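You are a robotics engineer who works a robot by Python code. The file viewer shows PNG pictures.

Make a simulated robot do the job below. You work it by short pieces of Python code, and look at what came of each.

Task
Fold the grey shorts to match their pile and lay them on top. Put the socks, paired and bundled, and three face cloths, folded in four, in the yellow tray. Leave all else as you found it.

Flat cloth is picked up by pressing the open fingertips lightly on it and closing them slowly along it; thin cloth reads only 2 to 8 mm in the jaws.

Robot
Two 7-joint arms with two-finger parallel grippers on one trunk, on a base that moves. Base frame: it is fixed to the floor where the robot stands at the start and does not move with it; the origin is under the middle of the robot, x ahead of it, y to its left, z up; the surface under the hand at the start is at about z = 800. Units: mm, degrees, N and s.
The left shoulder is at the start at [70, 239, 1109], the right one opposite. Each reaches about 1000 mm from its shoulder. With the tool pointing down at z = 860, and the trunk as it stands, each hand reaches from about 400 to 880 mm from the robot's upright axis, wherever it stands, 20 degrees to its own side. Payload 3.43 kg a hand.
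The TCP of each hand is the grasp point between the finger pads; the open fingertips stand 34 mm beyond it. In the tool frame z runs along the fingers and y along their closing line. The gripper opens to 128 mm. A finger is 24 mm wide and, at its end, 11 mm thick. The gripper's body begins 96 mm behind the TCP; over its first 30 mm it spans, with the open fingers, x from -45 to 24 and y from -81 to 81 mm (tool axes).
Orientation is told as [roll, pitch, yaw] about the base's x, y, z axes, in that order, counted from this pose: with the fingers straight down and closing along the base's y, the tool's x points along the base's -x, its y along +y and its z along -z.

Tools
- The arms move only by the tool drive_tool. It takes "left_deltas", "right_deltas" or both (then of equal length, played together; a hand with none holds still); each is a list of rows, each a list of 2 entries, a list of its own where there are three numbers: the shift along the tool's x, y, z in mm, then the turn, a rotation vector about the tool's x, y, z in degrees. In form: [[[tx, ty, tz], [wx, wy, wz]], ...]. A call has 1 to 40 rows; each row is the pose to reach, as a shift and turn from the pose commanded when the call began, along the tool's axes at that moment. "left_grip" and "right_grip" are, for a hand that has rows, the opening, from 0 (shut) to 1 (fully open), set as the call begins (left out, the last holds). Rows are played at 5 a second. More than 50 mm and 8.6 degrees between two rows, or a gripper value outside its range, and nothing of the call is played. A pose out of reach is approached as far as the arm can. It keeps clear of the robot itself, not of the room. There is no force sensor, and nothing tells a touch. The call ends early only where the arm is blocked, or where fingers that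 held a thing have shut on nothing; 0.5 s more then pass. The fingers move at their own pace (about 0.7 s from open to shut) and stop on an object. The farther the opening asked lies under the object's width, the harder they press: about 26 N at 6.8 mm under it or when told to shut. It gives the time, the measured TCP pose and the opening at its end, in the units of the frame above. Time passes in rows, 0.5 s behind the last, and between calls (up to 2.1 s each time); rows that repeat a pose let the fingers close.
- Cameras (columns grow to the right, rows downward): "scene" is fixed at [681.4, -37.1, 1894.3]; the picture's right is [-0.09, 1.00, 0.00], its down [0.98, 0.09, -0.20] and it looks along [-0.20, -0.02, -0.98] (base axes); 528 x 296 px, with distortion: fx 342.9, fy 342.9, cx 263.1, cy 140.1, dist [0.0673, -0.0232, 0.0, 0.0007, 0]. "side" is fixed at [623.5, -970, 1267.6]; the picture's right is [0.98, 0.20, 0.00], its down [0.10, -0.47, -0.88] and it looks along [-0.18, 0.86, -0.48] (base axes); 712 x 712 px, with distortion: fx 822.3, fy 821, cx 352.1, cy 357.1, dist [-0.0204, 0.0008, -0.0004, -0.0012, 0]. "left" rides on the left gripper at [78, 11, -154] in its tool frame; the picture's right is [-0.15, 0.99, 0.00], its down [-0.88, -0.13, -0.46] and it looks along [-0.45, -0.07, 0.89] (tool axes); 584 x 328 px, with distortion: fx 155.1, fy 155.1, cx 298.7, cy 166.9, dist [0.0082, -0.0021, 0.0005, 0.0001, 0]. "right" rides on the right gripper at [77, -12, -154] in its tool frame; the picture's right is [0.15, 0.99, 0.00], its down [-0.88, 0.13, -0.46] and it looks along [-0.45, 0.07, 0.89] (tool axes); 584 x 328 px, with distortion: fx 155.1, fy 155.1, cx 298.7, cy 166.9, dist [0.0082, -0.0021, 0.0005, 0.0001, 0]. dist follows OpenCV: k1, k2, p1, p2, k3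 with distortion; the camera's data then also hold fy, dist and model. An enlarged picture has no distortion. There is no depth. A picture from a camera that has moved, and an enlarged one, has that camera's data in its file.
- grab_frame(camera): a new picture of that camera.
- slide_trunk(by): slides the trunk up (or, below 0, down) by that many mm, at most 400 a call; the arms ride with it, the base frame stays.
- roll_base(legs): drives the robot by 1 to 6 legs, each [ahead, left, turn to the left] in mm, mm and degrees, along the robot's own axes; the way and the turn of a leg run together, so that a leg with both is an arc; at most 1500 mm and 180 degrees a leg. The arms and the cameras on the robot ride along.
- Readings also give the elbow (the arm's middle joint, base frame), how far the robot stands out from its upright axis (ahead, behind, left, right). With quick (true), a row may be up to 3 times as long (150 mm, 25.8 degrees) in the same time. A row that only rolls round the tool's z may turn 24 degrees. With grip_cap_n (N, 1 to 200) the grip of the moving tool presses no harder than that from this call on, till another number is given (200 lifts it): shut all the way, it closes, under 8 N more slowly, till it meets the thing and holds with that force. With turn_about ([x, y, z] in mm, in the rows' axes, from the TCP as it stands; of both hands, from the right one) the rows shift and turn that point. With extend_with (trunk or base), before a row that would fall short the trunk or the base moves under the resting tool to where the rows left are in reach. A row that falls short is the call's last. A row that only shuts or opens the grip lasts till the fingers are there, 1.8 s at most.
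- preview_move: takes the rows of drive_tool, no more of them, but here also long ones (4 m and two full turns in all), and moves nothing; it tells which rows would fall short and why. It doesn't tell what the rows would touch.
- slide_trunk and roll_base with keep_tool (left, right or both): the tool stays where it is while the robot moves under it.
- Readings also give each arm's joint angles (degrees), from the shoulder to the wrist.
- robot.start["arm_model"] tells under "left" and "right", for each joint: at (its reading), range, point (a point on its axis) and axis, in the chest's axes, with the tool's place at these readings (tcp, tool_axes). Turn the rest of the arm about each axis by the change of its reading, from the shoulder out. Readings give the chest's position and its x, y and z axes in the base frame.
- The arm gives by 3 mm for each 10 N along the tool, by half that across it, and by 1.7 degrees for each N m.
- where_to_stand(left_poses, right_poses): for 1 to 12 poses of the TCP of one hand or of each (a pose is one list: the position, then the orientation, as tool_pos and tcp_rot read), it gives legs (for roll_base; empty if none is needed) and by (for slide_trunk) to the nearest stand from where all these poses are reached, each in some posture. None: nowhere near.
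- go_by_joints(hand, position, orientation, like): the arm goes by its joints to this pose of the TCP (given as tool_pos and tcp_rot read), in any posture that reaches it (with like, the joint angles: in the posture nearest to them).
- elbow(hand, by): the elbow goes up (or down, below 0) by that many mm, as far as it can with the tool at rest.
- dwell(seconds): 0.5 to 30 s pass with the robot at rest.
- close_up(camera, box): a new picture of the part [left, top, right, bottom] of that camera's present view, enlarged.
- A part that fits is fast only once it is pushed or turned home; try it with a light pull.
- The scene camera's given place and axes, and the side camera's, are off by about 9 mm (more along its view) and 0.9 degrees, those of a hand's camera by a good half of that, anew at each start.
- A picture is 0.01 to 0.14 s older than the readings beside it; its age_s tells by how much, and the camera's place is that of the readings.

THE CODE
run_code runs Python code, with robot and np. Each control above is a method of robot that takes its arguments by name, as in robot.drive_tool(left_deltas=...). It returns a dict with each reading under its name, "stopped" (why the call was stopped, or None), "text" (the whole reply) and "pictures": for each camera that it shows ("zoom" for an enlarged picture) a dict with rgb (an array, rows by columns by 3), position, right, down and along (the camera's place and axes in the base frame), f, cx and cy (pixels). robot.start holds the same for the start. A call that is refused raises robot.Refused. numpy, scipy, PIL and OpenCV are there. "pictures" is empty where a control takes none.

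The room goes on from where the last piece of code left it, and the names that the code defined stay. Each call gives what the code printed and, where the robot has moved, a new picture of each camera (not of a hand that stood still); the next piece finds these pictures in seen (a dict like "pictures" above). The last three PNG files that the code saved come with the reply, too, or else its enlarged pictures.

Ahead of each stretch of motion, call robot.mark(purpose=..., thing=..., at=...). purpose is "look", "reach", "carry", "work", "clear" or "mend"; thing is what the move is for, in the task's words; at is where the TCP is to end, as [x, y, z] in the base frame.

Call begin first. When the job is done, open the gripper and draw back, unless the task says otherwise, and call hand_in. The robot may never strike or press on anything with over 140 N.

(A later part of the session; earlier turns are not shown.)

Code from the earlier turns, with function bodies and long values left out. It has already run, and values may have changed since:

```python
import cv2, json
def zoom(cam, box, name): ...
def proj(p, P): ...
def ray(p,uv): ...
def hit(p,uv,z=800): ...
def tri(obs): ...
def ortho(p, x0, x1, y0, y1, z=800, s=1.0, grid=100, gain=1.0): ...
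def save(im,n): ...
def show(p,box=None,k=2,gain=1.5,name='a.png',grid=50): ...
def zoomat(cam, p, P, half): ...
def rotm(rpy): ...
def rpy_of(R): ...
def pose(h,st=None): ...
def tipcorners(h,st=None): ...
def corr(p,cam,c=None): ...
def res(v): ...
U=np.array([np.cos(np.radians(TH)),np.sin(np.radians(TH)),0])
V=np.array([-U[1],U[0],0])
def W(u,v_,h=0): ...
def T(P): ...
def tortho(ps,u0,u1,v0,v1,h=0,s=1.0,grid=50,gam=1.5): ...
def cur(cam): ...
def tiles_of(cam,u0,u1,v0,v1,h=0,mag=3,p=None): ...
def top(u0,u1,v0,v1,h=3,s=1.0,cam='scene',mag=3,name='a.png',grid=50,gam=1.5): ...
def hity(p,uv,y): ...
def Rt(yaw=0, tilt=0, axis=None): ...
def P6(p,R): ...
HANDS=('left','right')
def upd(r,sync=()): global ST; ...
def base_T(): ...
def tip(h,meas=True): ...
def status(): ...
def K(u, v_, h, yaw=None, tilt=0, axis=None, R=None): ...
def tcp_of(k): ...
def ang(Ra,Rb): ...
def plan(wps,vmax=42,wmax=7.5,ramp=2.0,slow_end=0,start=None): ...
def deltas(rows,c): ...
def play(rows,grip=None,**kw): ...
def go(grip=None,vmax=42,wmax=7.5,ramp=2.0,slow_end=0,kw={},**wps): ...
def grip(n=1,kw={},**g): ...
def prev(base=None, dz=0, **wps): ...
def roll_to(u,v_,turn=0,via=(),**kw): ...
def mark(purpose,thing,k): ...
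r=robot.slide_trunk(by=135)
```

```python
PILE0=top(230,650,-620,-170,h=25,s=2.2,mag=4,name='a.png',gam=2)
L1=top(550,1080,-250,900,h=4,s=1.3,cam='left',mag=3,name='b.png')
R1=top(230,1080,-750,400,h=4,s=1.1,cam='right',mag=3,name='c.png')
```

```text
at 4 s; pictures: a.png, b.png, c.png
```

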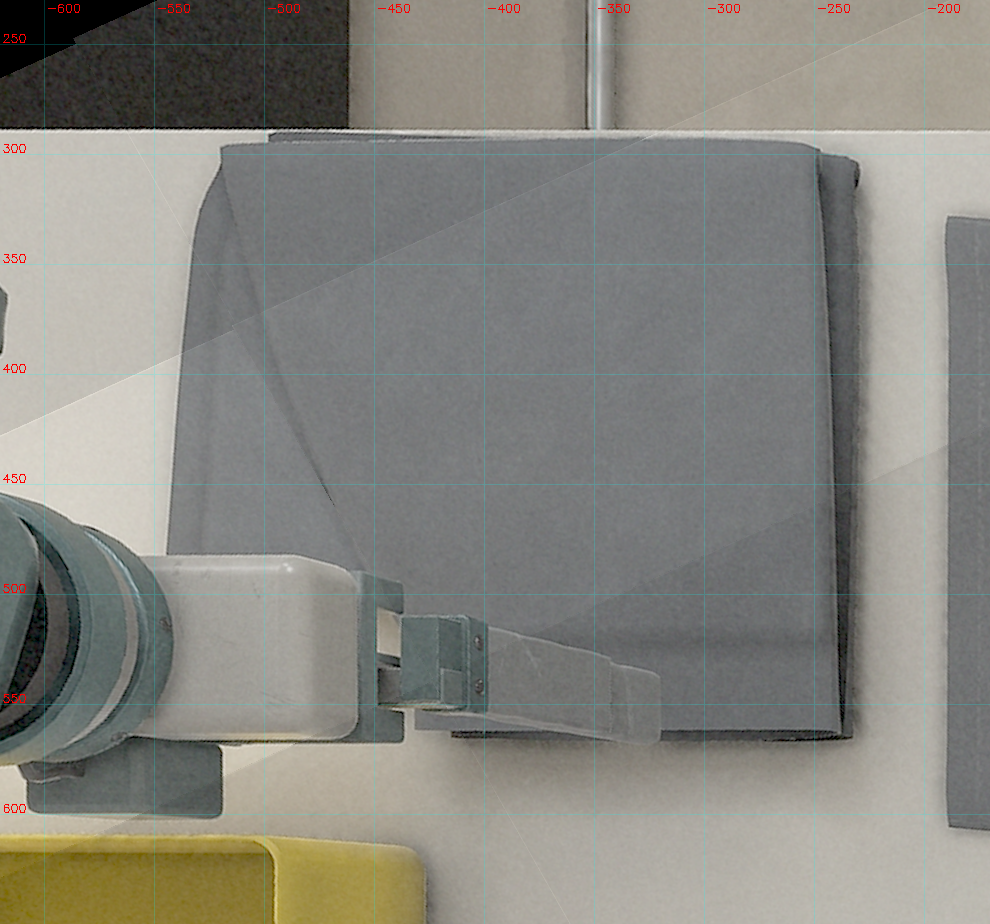

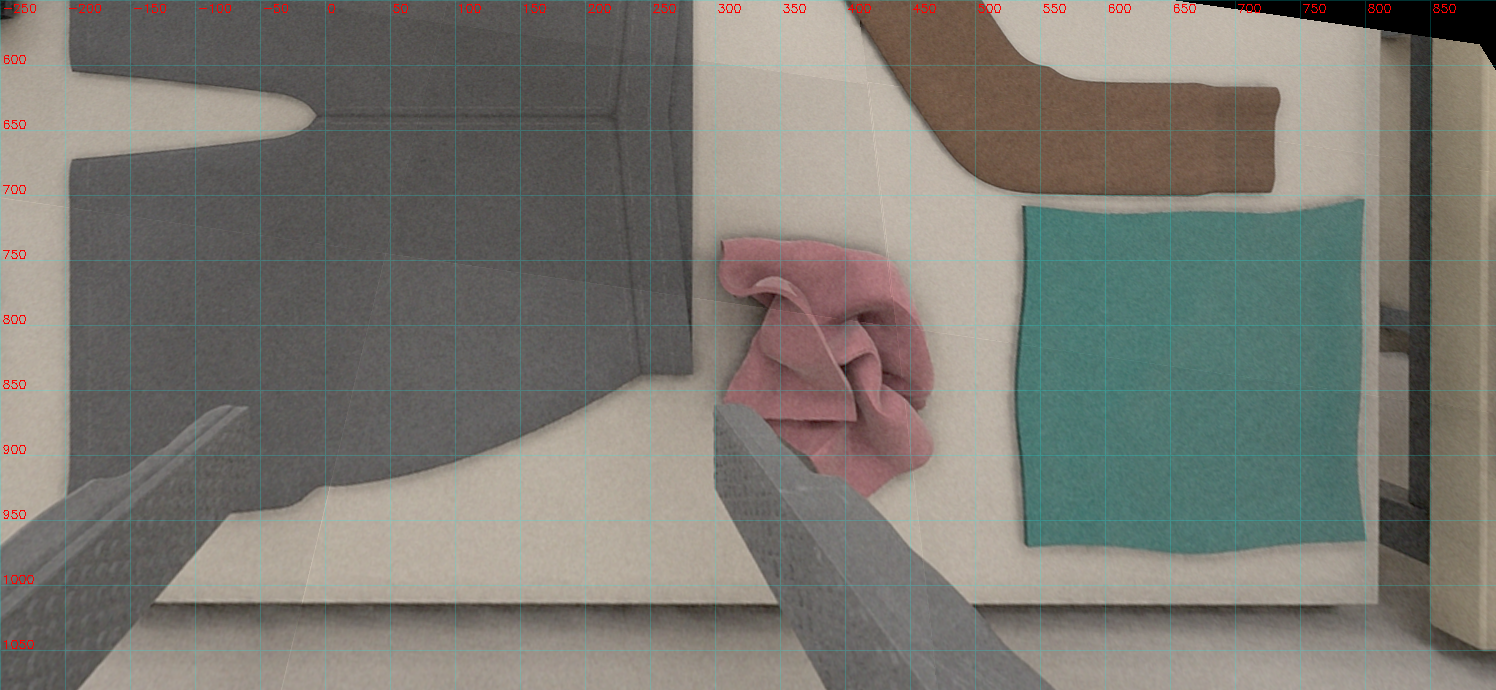

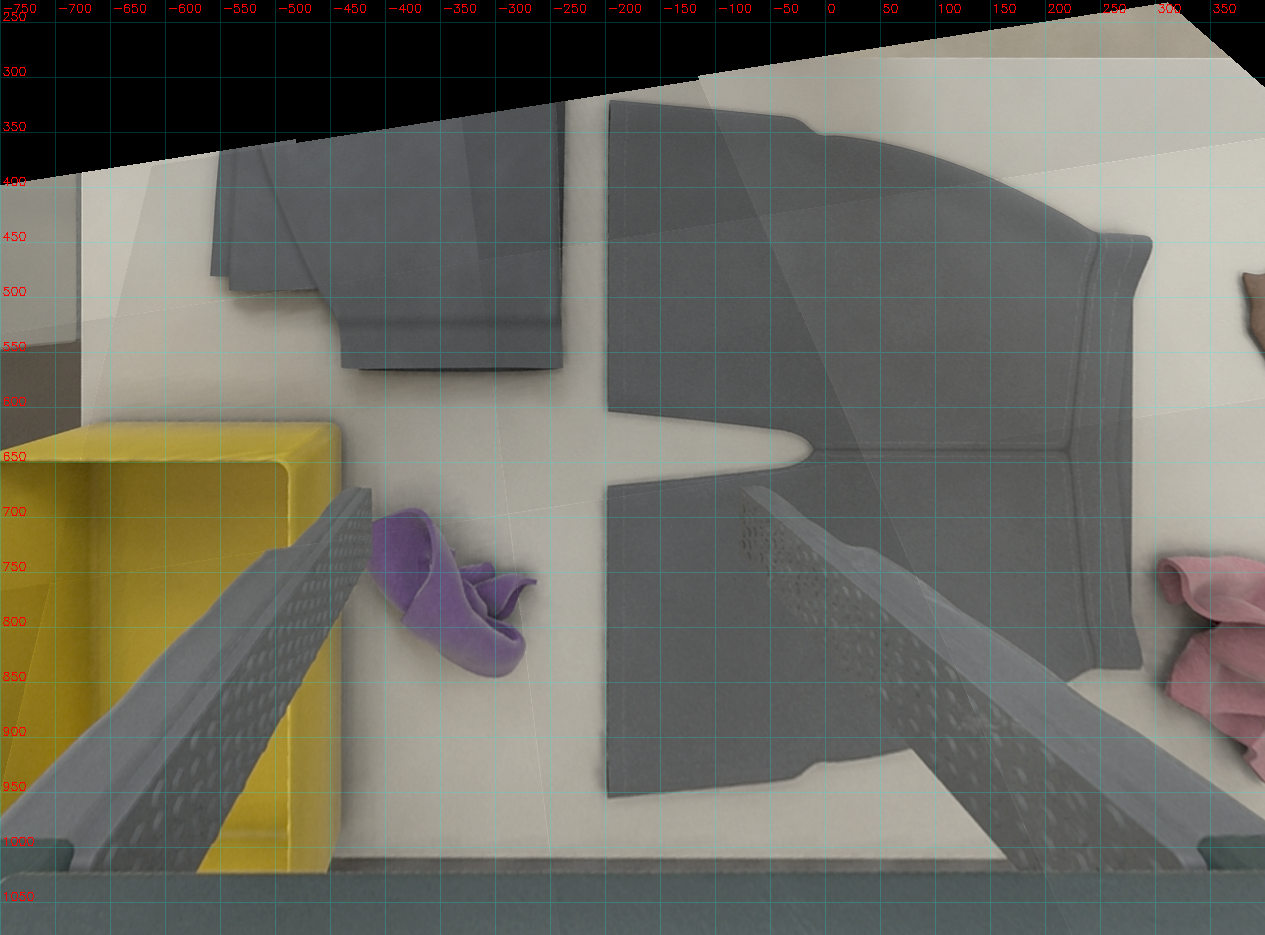

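```python
mark('reach','grey shorts, far edge',K(932,-162,0,-90))
go(left=[K(818,256,50,-90),K(818,256,-0.5,-90)],right=[K(932,-162,50,-90),K(932,-162,-0.5,-90)],grip={'left':52,'right':52},slow_end=4)
status()
def hz(h,name,half=(110,62),gam=1.5,k=1.6):
    p=cur(h); q=corr(p,h); P,R=pose(h); c=proj(q,P+R[:,2]*30)
    b=[int(max(0,c[0]-half[0])),int(max(0,c[1]-half[1])),int(min(584,c[0]+half[0])),int(min(328,c[1]+half[1]))]
    z=robot.close_up(camera=h,box=b)['pictures']['zoom']
    im=cv2.resize((255*(z['rgb']/255.)**(1/gam)).astype(np.uint8),None,fx=k,fy=k,interpolation=cv2.INTER_CUBIC)
    if name: save(im,name)
    return im
save(np.vstack([hz('left',None,(70,40)),hz('right',None,(70,40))]),'a.png')
```

```text
left tip [818.5 257.2   4.8] cmd [ 8.18e+02  2.56e+02 -5.00e-01] w 51.9 j [ 78.  35. -97.  80.  83. -75. -44.] elb [570. 473. 368.]
right tip [ 931.9 -160.9    4.1] cmd [ 9.32e+02 -1.62e+02 -5.00e-01] w 52.2 j [ 78.  14. -96.  42. -91.  76. -61.] elb [ 625. -291.  359.]
base [1.396e+02 1.470e+01 1.000e-01] chest z 1244.8 t 8.5 stopped None
at 9 s; pictures: scene, right, left, side, a.png
```

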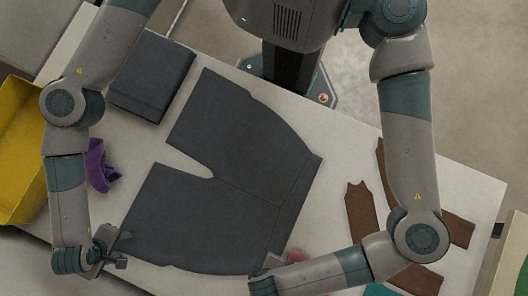

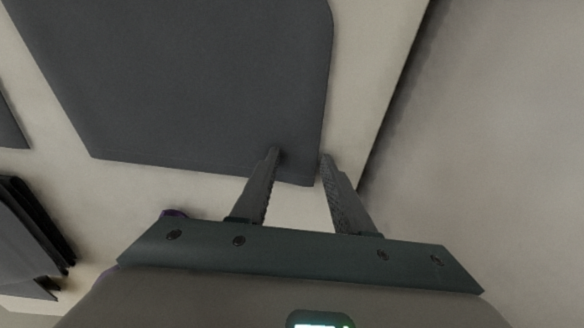

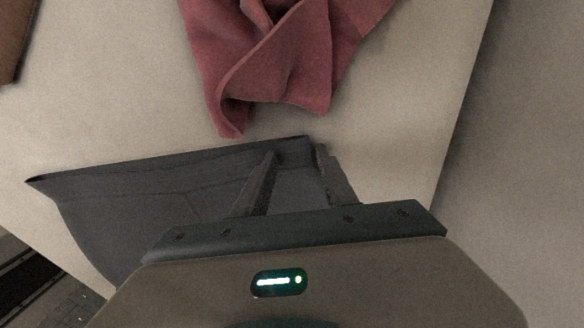

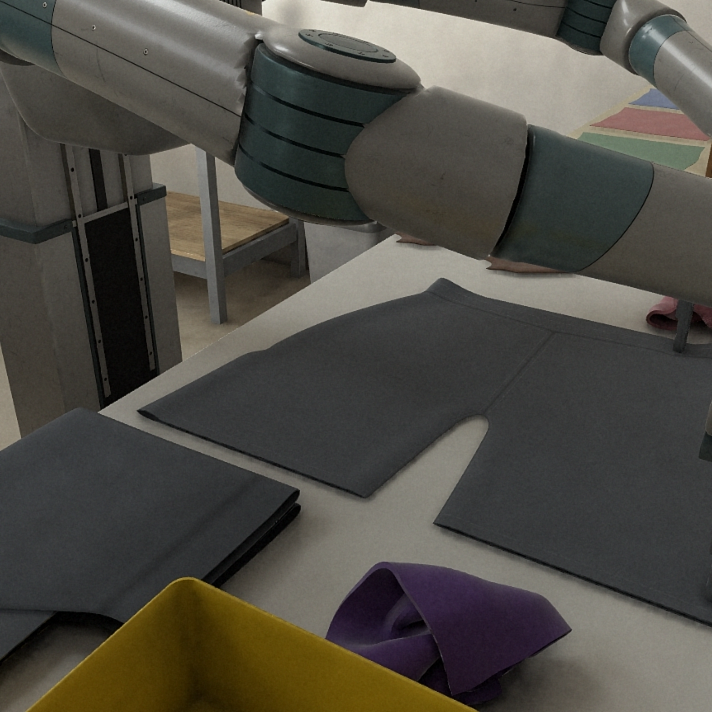

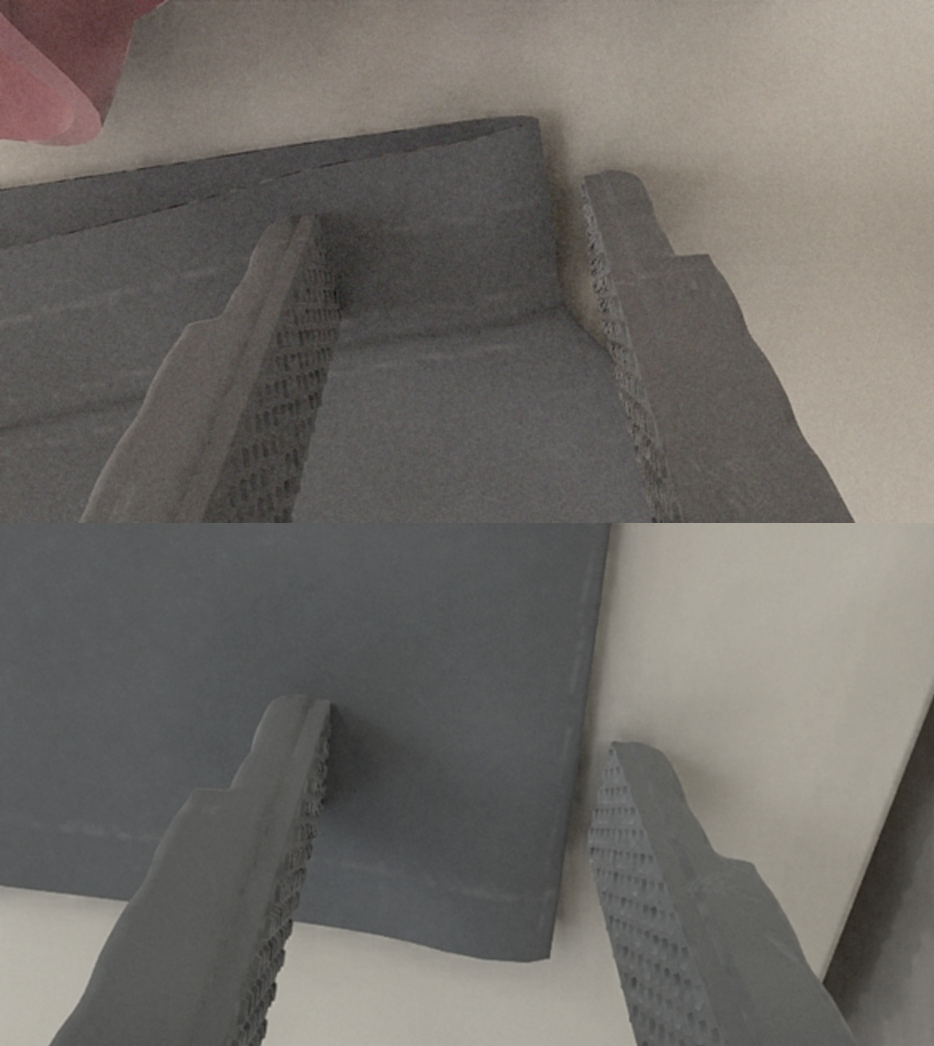

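```python
mark('work','grey shorts, pinch far edge',K(932,-162,1,-90))
play({'left':[tcp_of(K(818,256,1.5,-90))]*6,'right':[tcp_of(K(932,-162,1,-90))]*6},{'left':0,'right':0},grip_cap_n=25)
status()
save(np.vstack([hz('left',None,(70,40)),hz('right',None,(70,40))]),'a.png')
```

```text
left tip [818.7 256.1   5.1] cmd [818.  256.    1.5] w 10.8 j [ 78.  35. -97.  81.  82. -75. -43.] elb [570. 473. 368.]
right tip [ 932.  -160.2    5.1] cmd [ 932. -162.    1.] w 11.5 j [ 79.  14. -96.  42. -91.  76. -61.] elb [ 626. -292.  360.]
base [1.396e+02 1.470e+01 1.000e-01] chest z 1244.5 t 10.4 stopped None
at 10 s; pictures: scene, right, left, side, a.png
```

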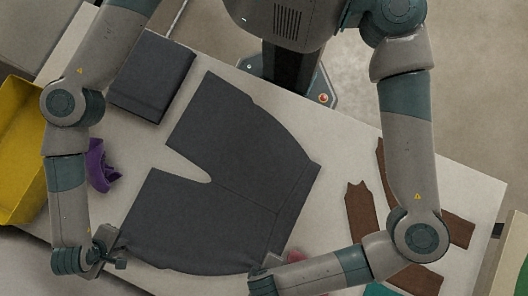

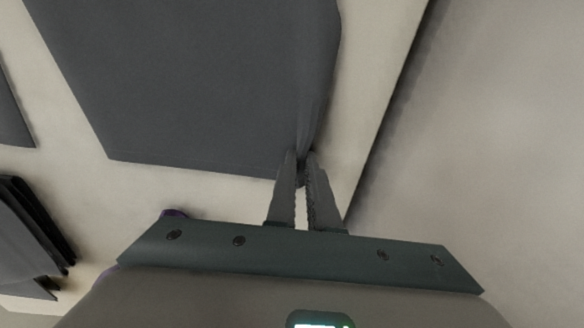

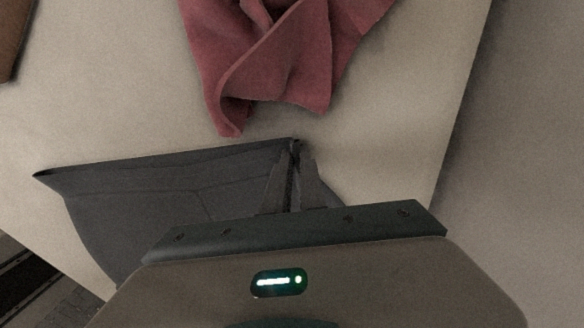

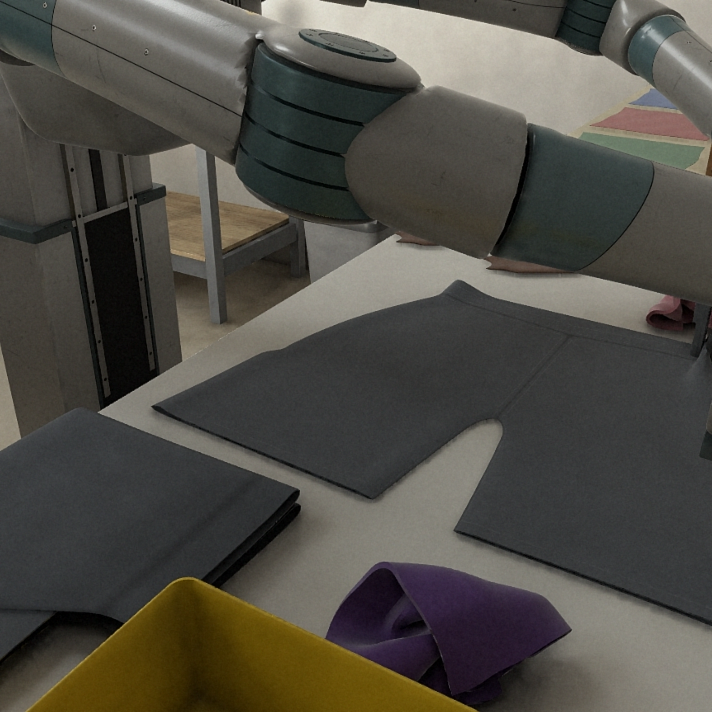

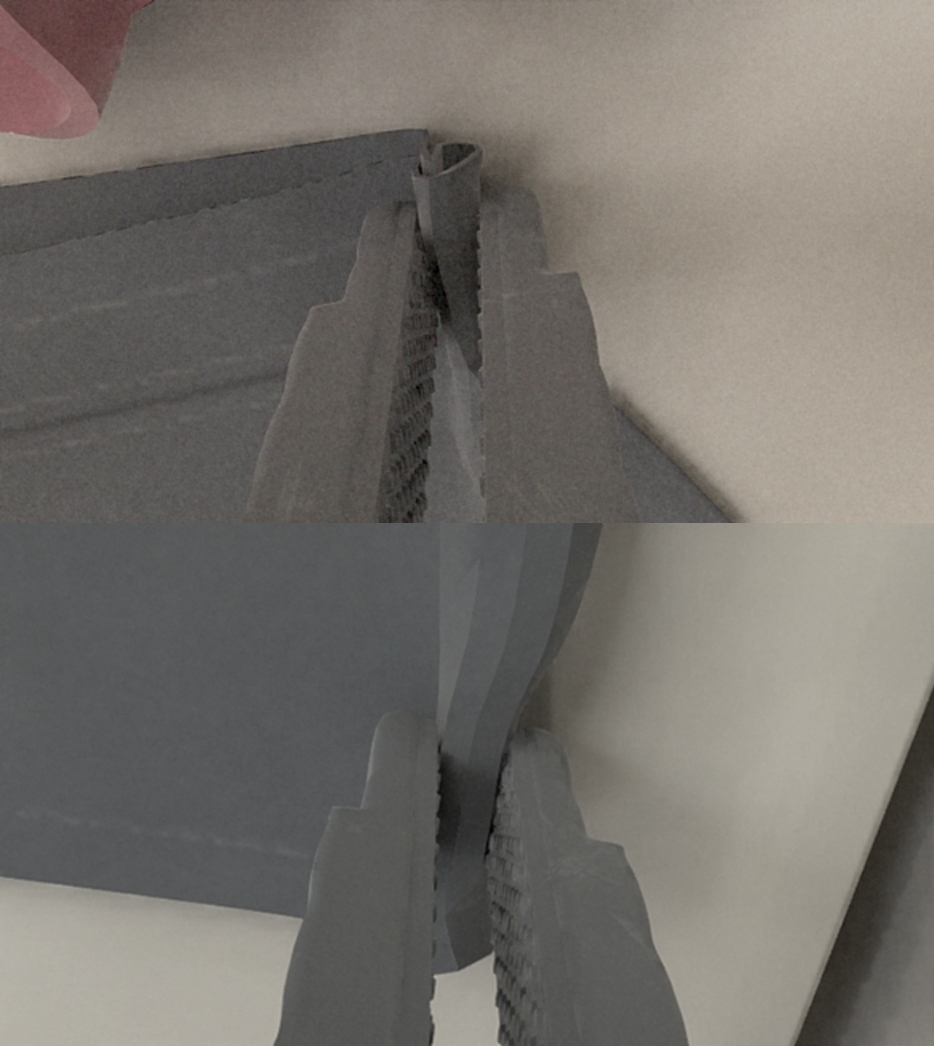

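```python
_=top(260,1020,-300,380,h=4,s=1.4,mag=3,name='a.png',gam=1.8)
```

```text
at 10 s; pictures: a.png
```

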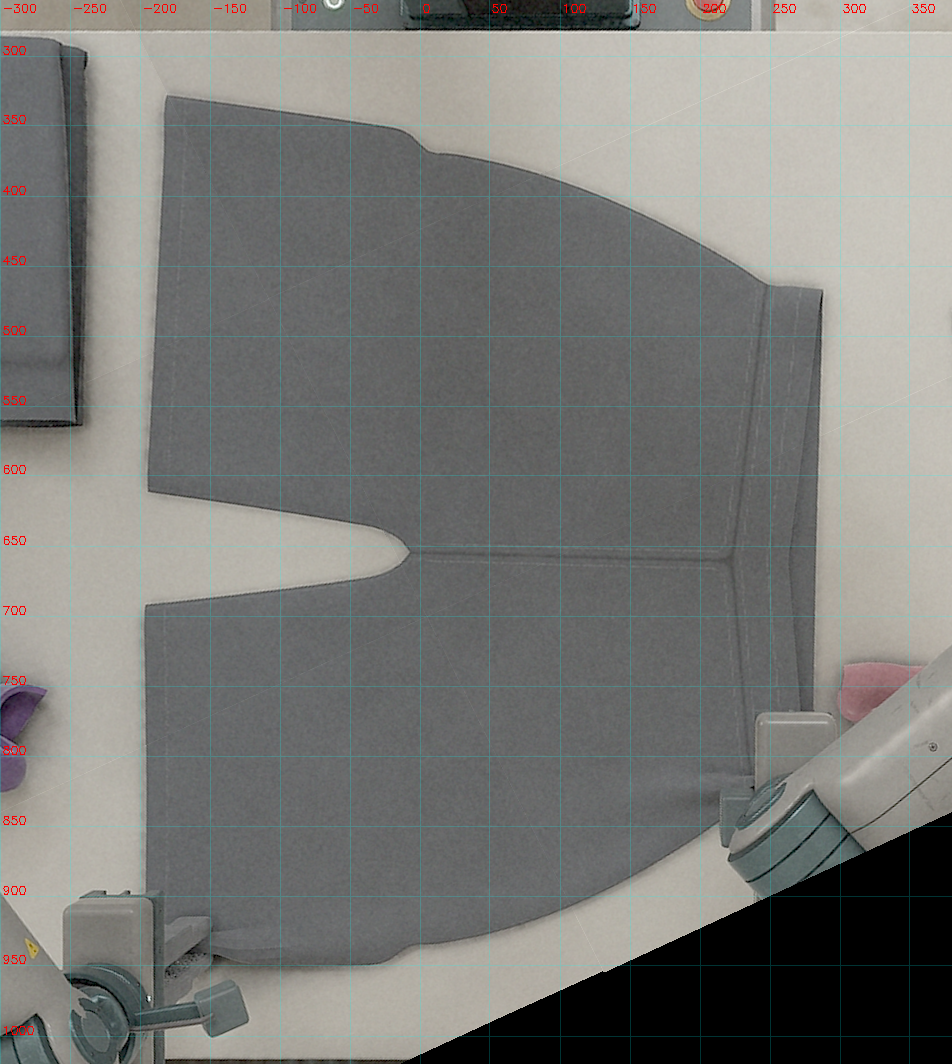

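```python
mark('work','grey shorts, fold leg on leg',K(382,-148,22,-90,-38,V))
go(left=[K(812,256,25,-90,-5,V),K(798,257,62,-90,-18,V)],right=[K(905,-161,70,-90,-5,V),K(795,-156,168,-90,-18,V)],vmax=30)
status()
b=base_T()
roll_to(b[0]-270,b[1],b[2])
status()
```

```text
left tip [797.2 257.8  63. ] cmd [798. 257.  62.] w 10.8 j [ 82.  45. -98. 106.  63. -70. -23.] elb [530. 535. 398.]
right tip [ 793.7 -154.7  169.9] cmd [ 795. -156.  168.] w 9.8 j [  94.   38.  -98.  110. -107.   78.  -16.] elb [ 568. -462.  469.]
base [1.395e+02 1.460e+01 1.000e-01] chest z 1247.3 t 13.9 stopped None
left tip [527.2 262.5  64.4] cmd [527.2 262.5  64.4] w 10.8 j [ 82.  45. -98. 106.  63. -70. -22.] elb [257. 537. 398.]
right tip [ 527.3 -150.8  170.7] cmd [ 527.3 -150.8  170.7] w 9.8 j [  94.   38.  -98.  110. -107.   78.  -16.] elb [ 305. -461.  469.]
base [-126.     8.7    0.7] chest z 1247.3 t 16.3 stopped None
at 16 s; pictures: scene, right, left, side
```

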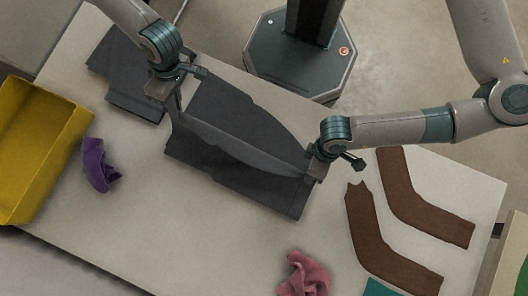

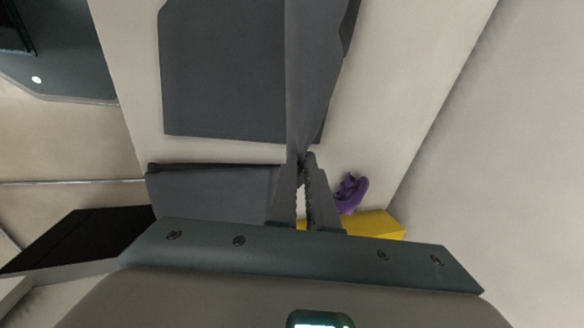

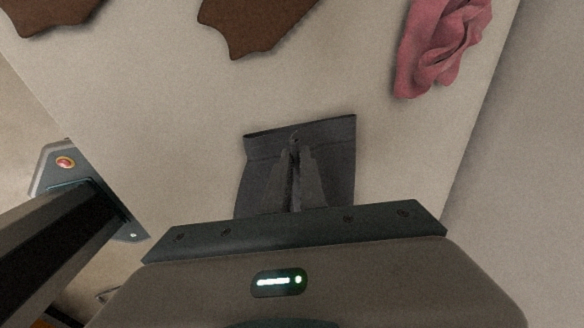

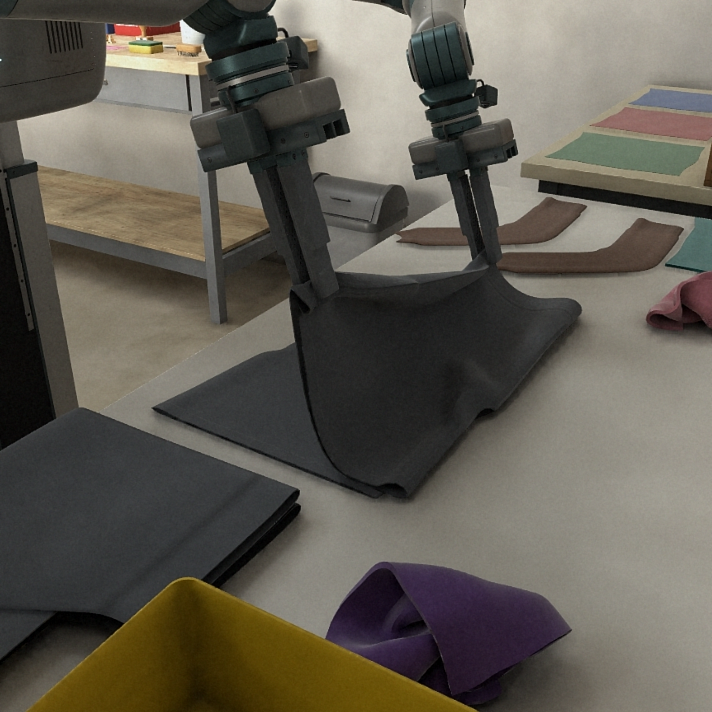

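```python
_=top(260,760,-300,380,h=4,s=1.6,mag=3,name='a.png',gam=1.8)
prev(left=[K(520,260,45,-90,-30,V),K(514,260,22,-90,-42,V),K(490,260,55,-90,-35,V)],right=[K(440,-149,100,-90,-30,V),K(382,-148,22,-90,-42,V),K(355,-148,55,-90,-35,V)])
```

```text
right hand would fall short: row 2 (row 2: joint 3, 5 at its end (1 is at the shoulder); short by 5.0 mm and 1.0 degrees; another posture of the arm reaches the last pose; with extend_with the robot looks for a place from which the rows are in reach)
at 17 s; pictures: scene, side, a.png
```

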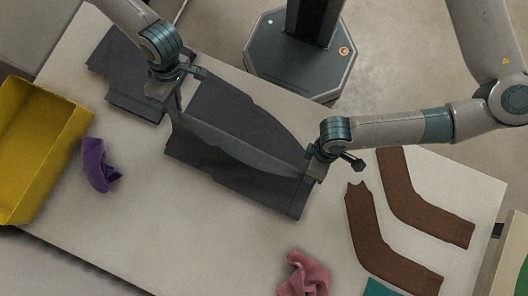

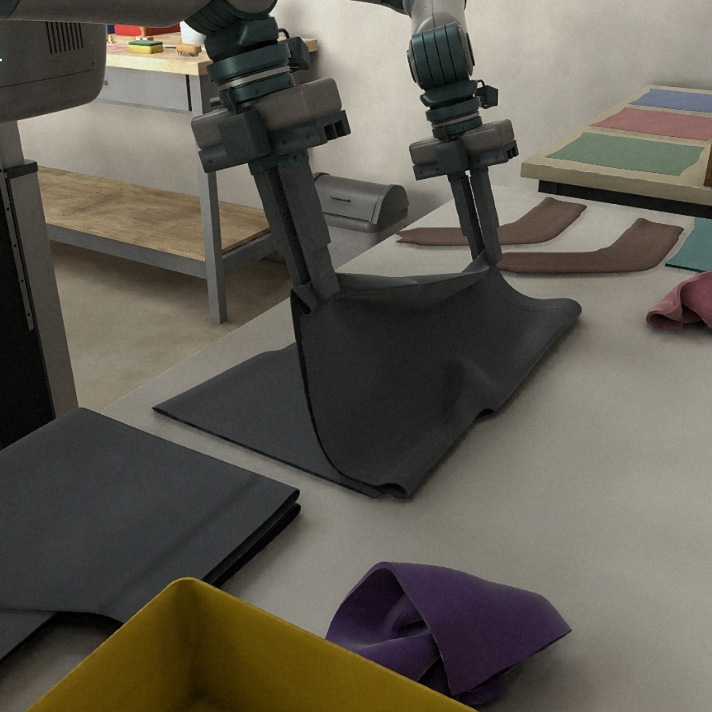

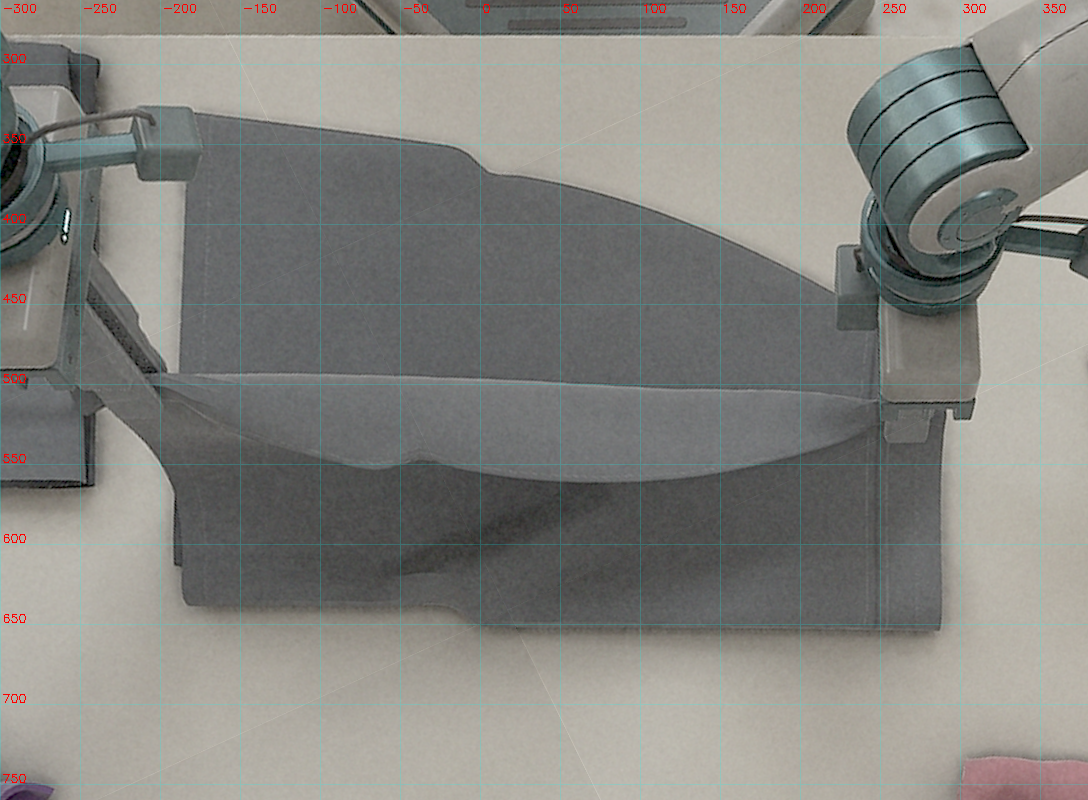

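```python
wl=[K(520,260,48,-90,-34,V),K(513,259,21,-90,-50,V)]; wr=[K(440,-149,100,-90,-30,V),K(382,-148,20,-90,-39,V)]
prev(left=wl,right=wr)
go(left=wl,right=wr,vmax=32,slow_end=3)
status()
_=top(260,760,-300,380,h=8,s=1.6,mag=3,name='a.png',gam=1.8)
```

```text
every row is in reach
left tip [513.3 258.7  20.6] cmd [513. 259.  21.] w 5.2 j [  63.   50. -100.  120.    5.  -69.    4.] elb [203. 561. 308.]
right tip [ 382.3 -148.    19.3] cmd [ 382. -148.   20.] w 7.0 j [  79.   35. -125.  137. -164.   88.   29.] elb [ 304. -447.  361.]
base [-126.     8.7    0.7] chest z 1247.3 t 19.8 stopped None
at 20 s; pictures: scene, right, left, side, a.png
```

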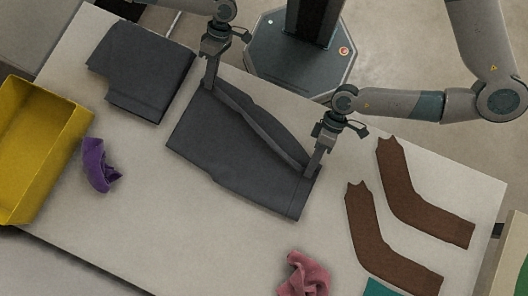

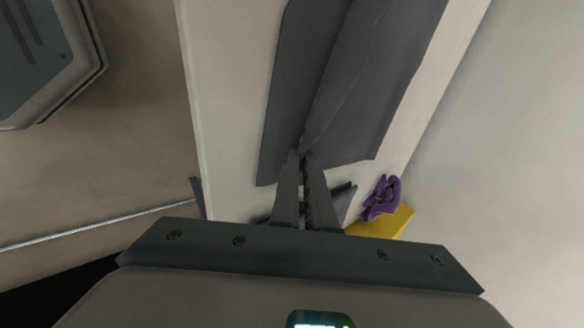

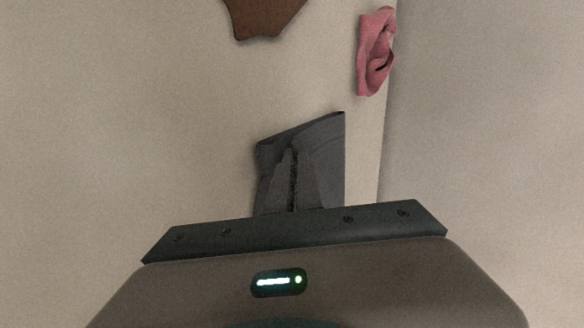

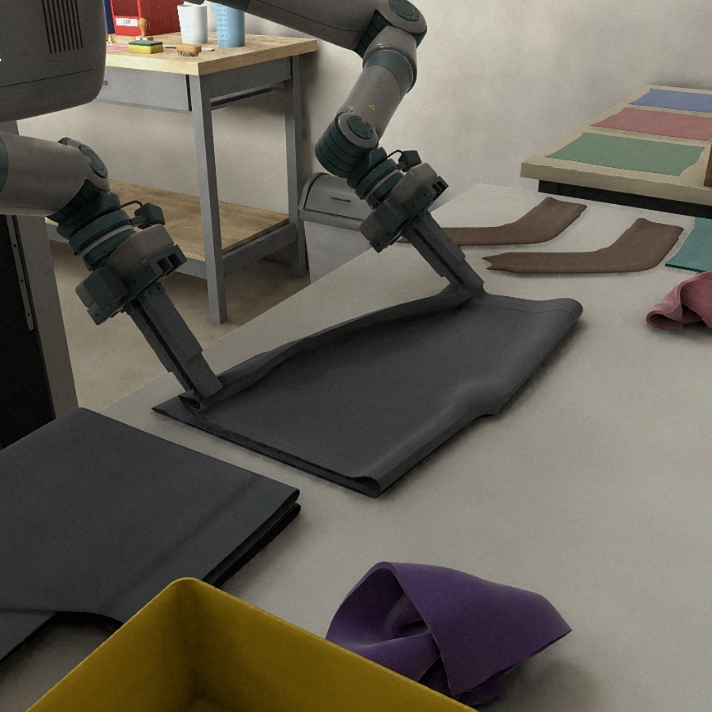

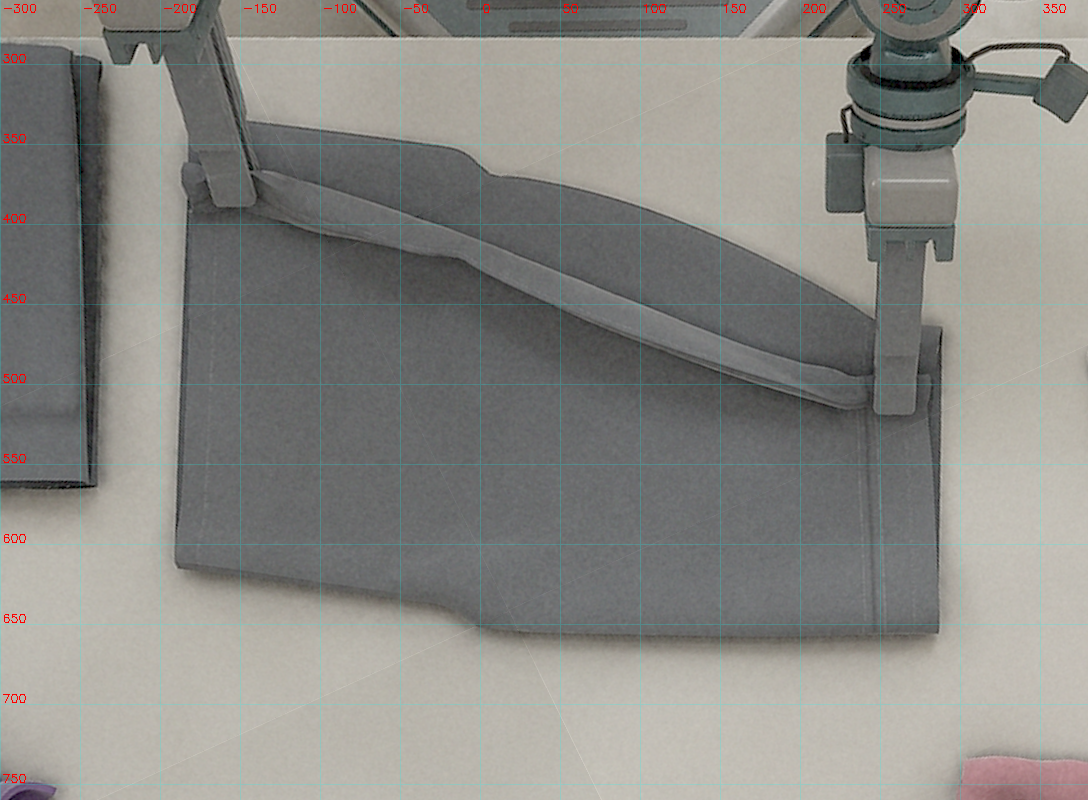

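```python
wl=[K(505,259,26,-90,-50,V),K(465,259,32,-90,-48,V),K(440,262,75,-90,-35,V)]; wr=[K(374,-148,25,-90,-38,V),K(338,-148,32,-90,-30,V),K(330,-150,80,-90,-12,V)]
prev(left=wl,right=wr)
mark('clear','grey shorts',wr[-1])
play({'left':[tcp_of(K(512,259,24,-90,-50,V))]*2,'right':[tcp_of(K(381,-148,23,-90,-39,V))]*2},{'left':27,'right':28})
go(left=wl,right=wr,vmax=25)
status()
_=top(260,760,-300,380,h=8,s=1.6,mag=3,name='a.png',gam=1.8)
```

```text
every row is in reach
left tip [439.9 262.2  75.1] cmd [440. 262.  75.] w 27.1 j [ 74.  54. -99. 133.  32. -77.  -2.] elb [200. 584. 366.]
right tip [ 330.6 -149.9   79.4] cmd [ 330. -150.   80.] w 28.1 j [  94.   39. -117.  138. -118.   74.   15.] elb [ 302. -467.  461.]
base [-126.     8.7    0.7] chest z 1247.2 t 22.5 stopped None
at 22 s; pictures: scene, right, left, side, a.png
```

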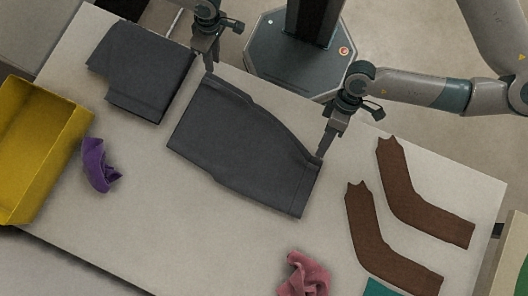

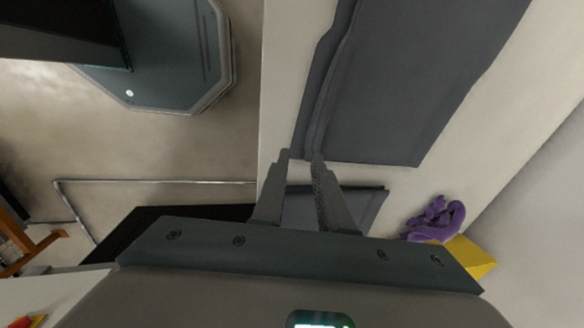

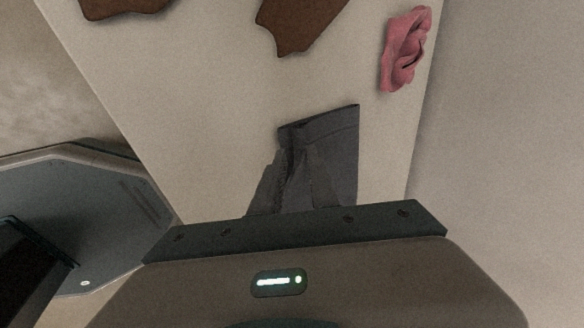

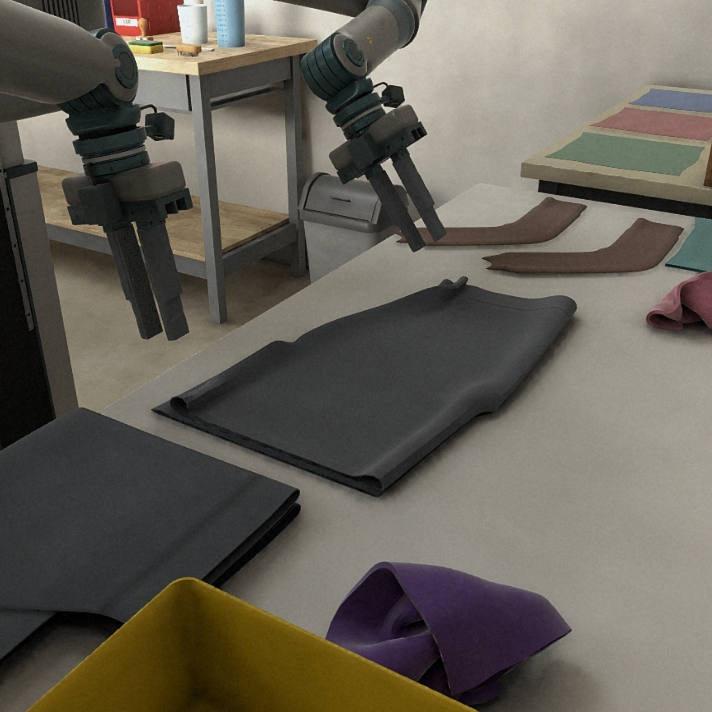

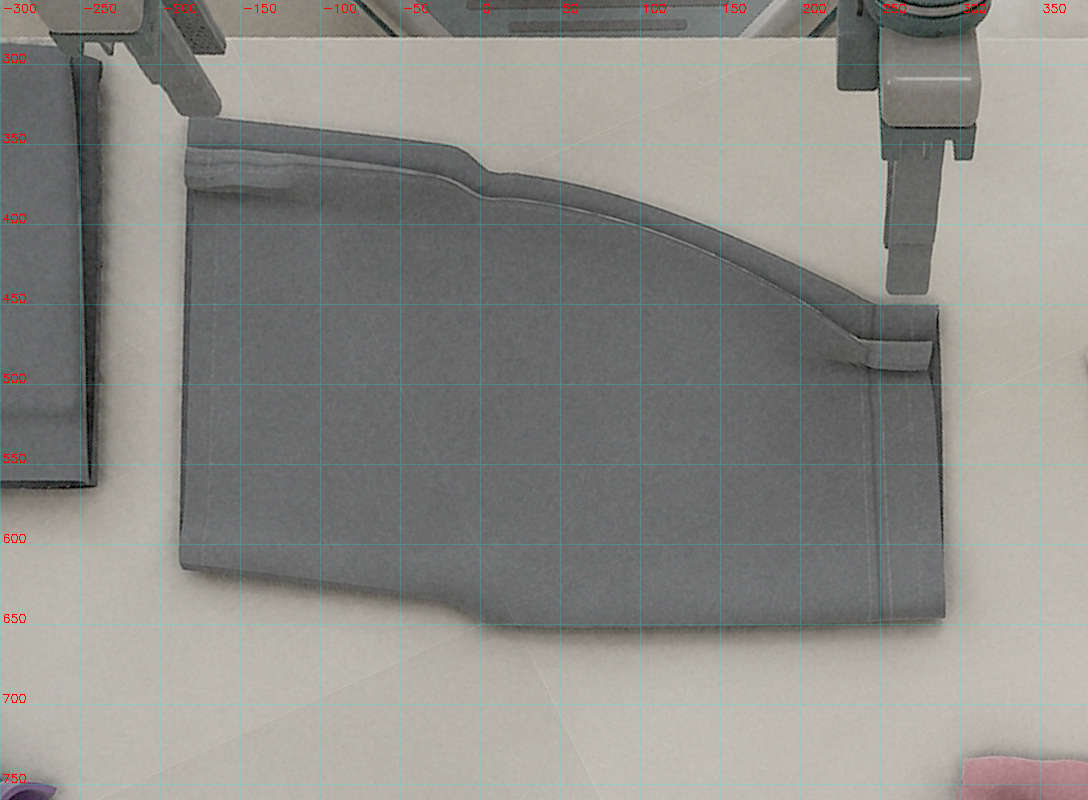

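```python
p=zoom('side',[420,230,600,350],'a.png'); show(p,k=1.3,gain=2.0,name='a.png',grid=0)
p=zoom('side',[130,330,330,470],'b.png'); show(p,k=1.3,gain=2.0,name='b.png',grid=0)
save(hz('left',None,(80,45),gam=2),'c.png')
```

```text
at 22 s; pictures: a.png, b.png, c.png
```

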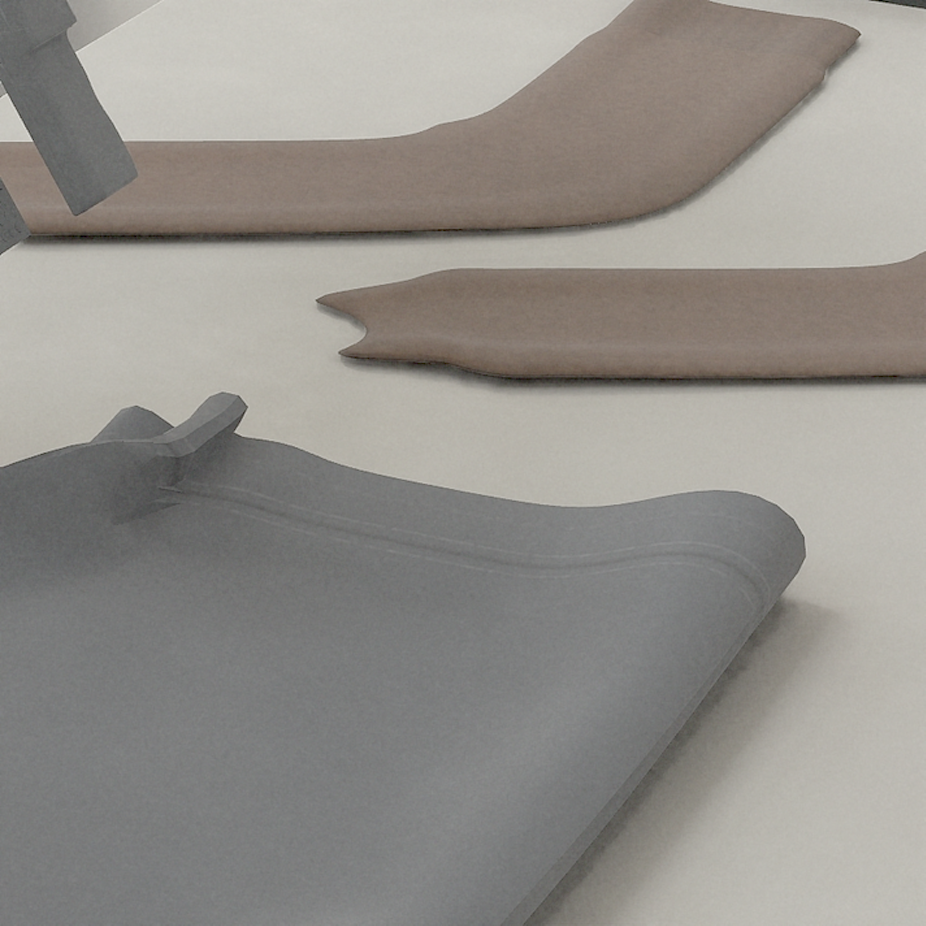

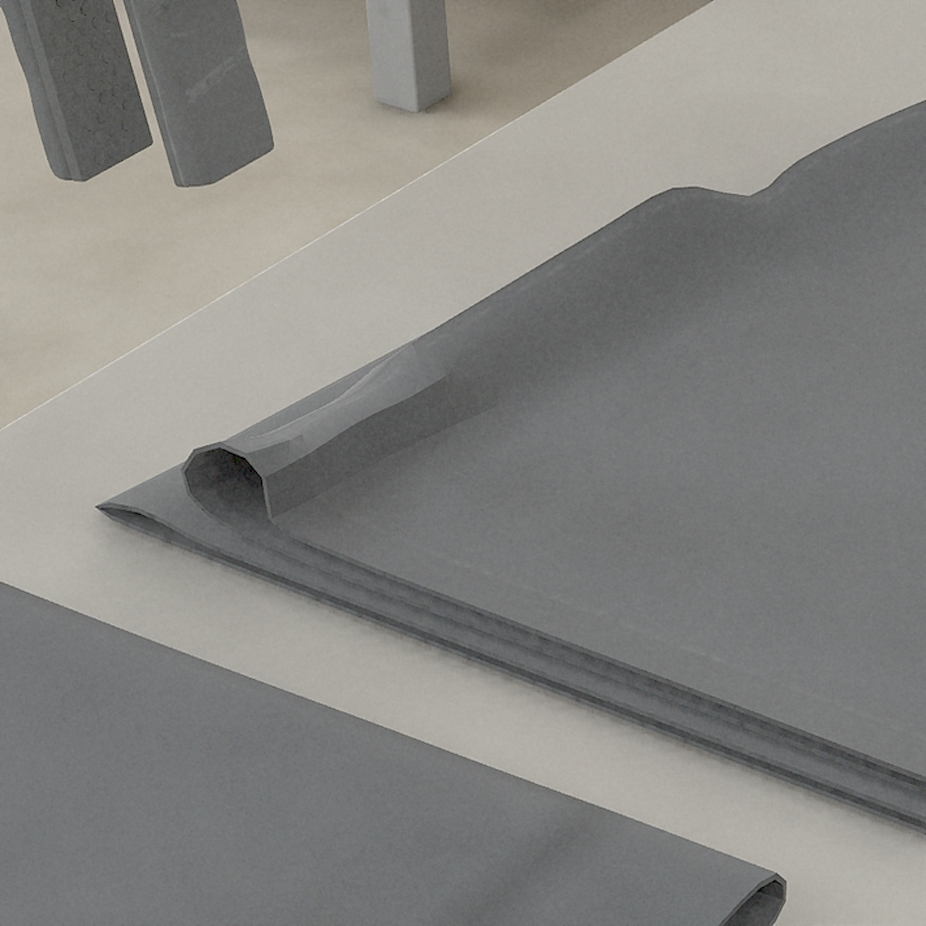

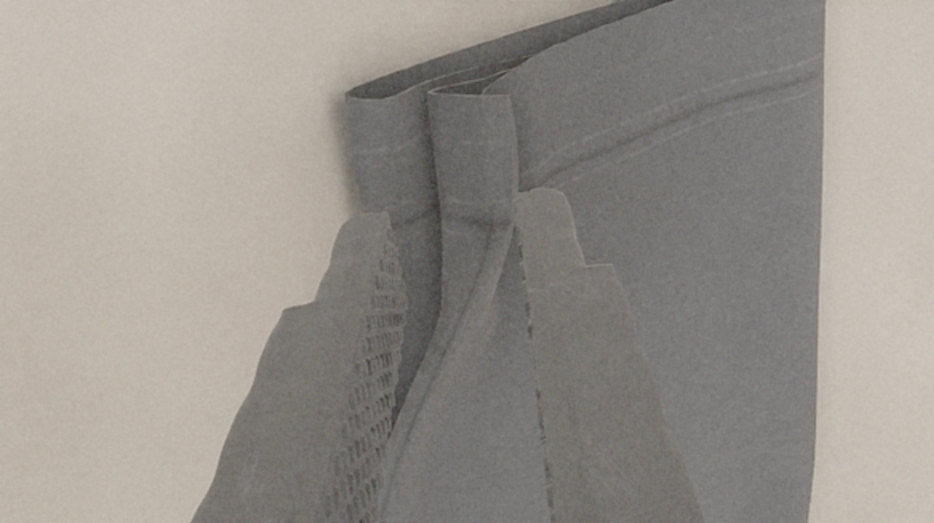

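```python
wl=[K(500,260,55,-90,-15,V),K(522,259,14,-90,-8,V),K(500,259,12.5,-90,-8,V),K(445,259,12.5,-90,-8,V),K(450,262,50,-75,-4,V),K(552,265,60,0,-9,U)]
wr=[K(390,-164,55,-90,-6,V),K(412,-168,14,-90,-4,V),K(390,-168,12,-90,-4,V),K(328,-168,12,-90,-4,V),K(330,-168,50,-90,0,V),K(380,-190,130,-120,0,V)]
prev(left=wl,right=wr)
mark('work','grey shorts, smooth the curled corners',wl[3])
go(left=wl[:4],right=wr[:4],grip={'left':0,'right':0},vmax=22)
mark('reach','grey shorts, waistband',K(552,265,7,0,-9,U))
go(left=wl[4:],right=wr[4:],grip={'left':56,'right':62})
status()
_=top(260,760,-300,380,h=8,s=1.6,mag=3,name='a.png',gam=1.8)
save(hz('left',None,(110,62),gam=2),'b.png')
```

```text
every row is in reach
left tip [552.8 264.7  59.5] cmd [552. 265.  60.] w 55.6 j [ 78.  40. -88.  82.  88. -77.  41.] elb [279. 505. 375.]
right tip [ 380.4 -190.3  129.4] cmd [ 380. -190.  130.] w 61.9 j [ 100.   44. -112.  122.  -91.   74.   17.] elb [ 273. -500.  497.]
base [-126.     8.7    0.7] chest z 1246.7 t 28.8 stopped None
at 29 s; pictures: scene, right, left, side, a.png, b.png
```

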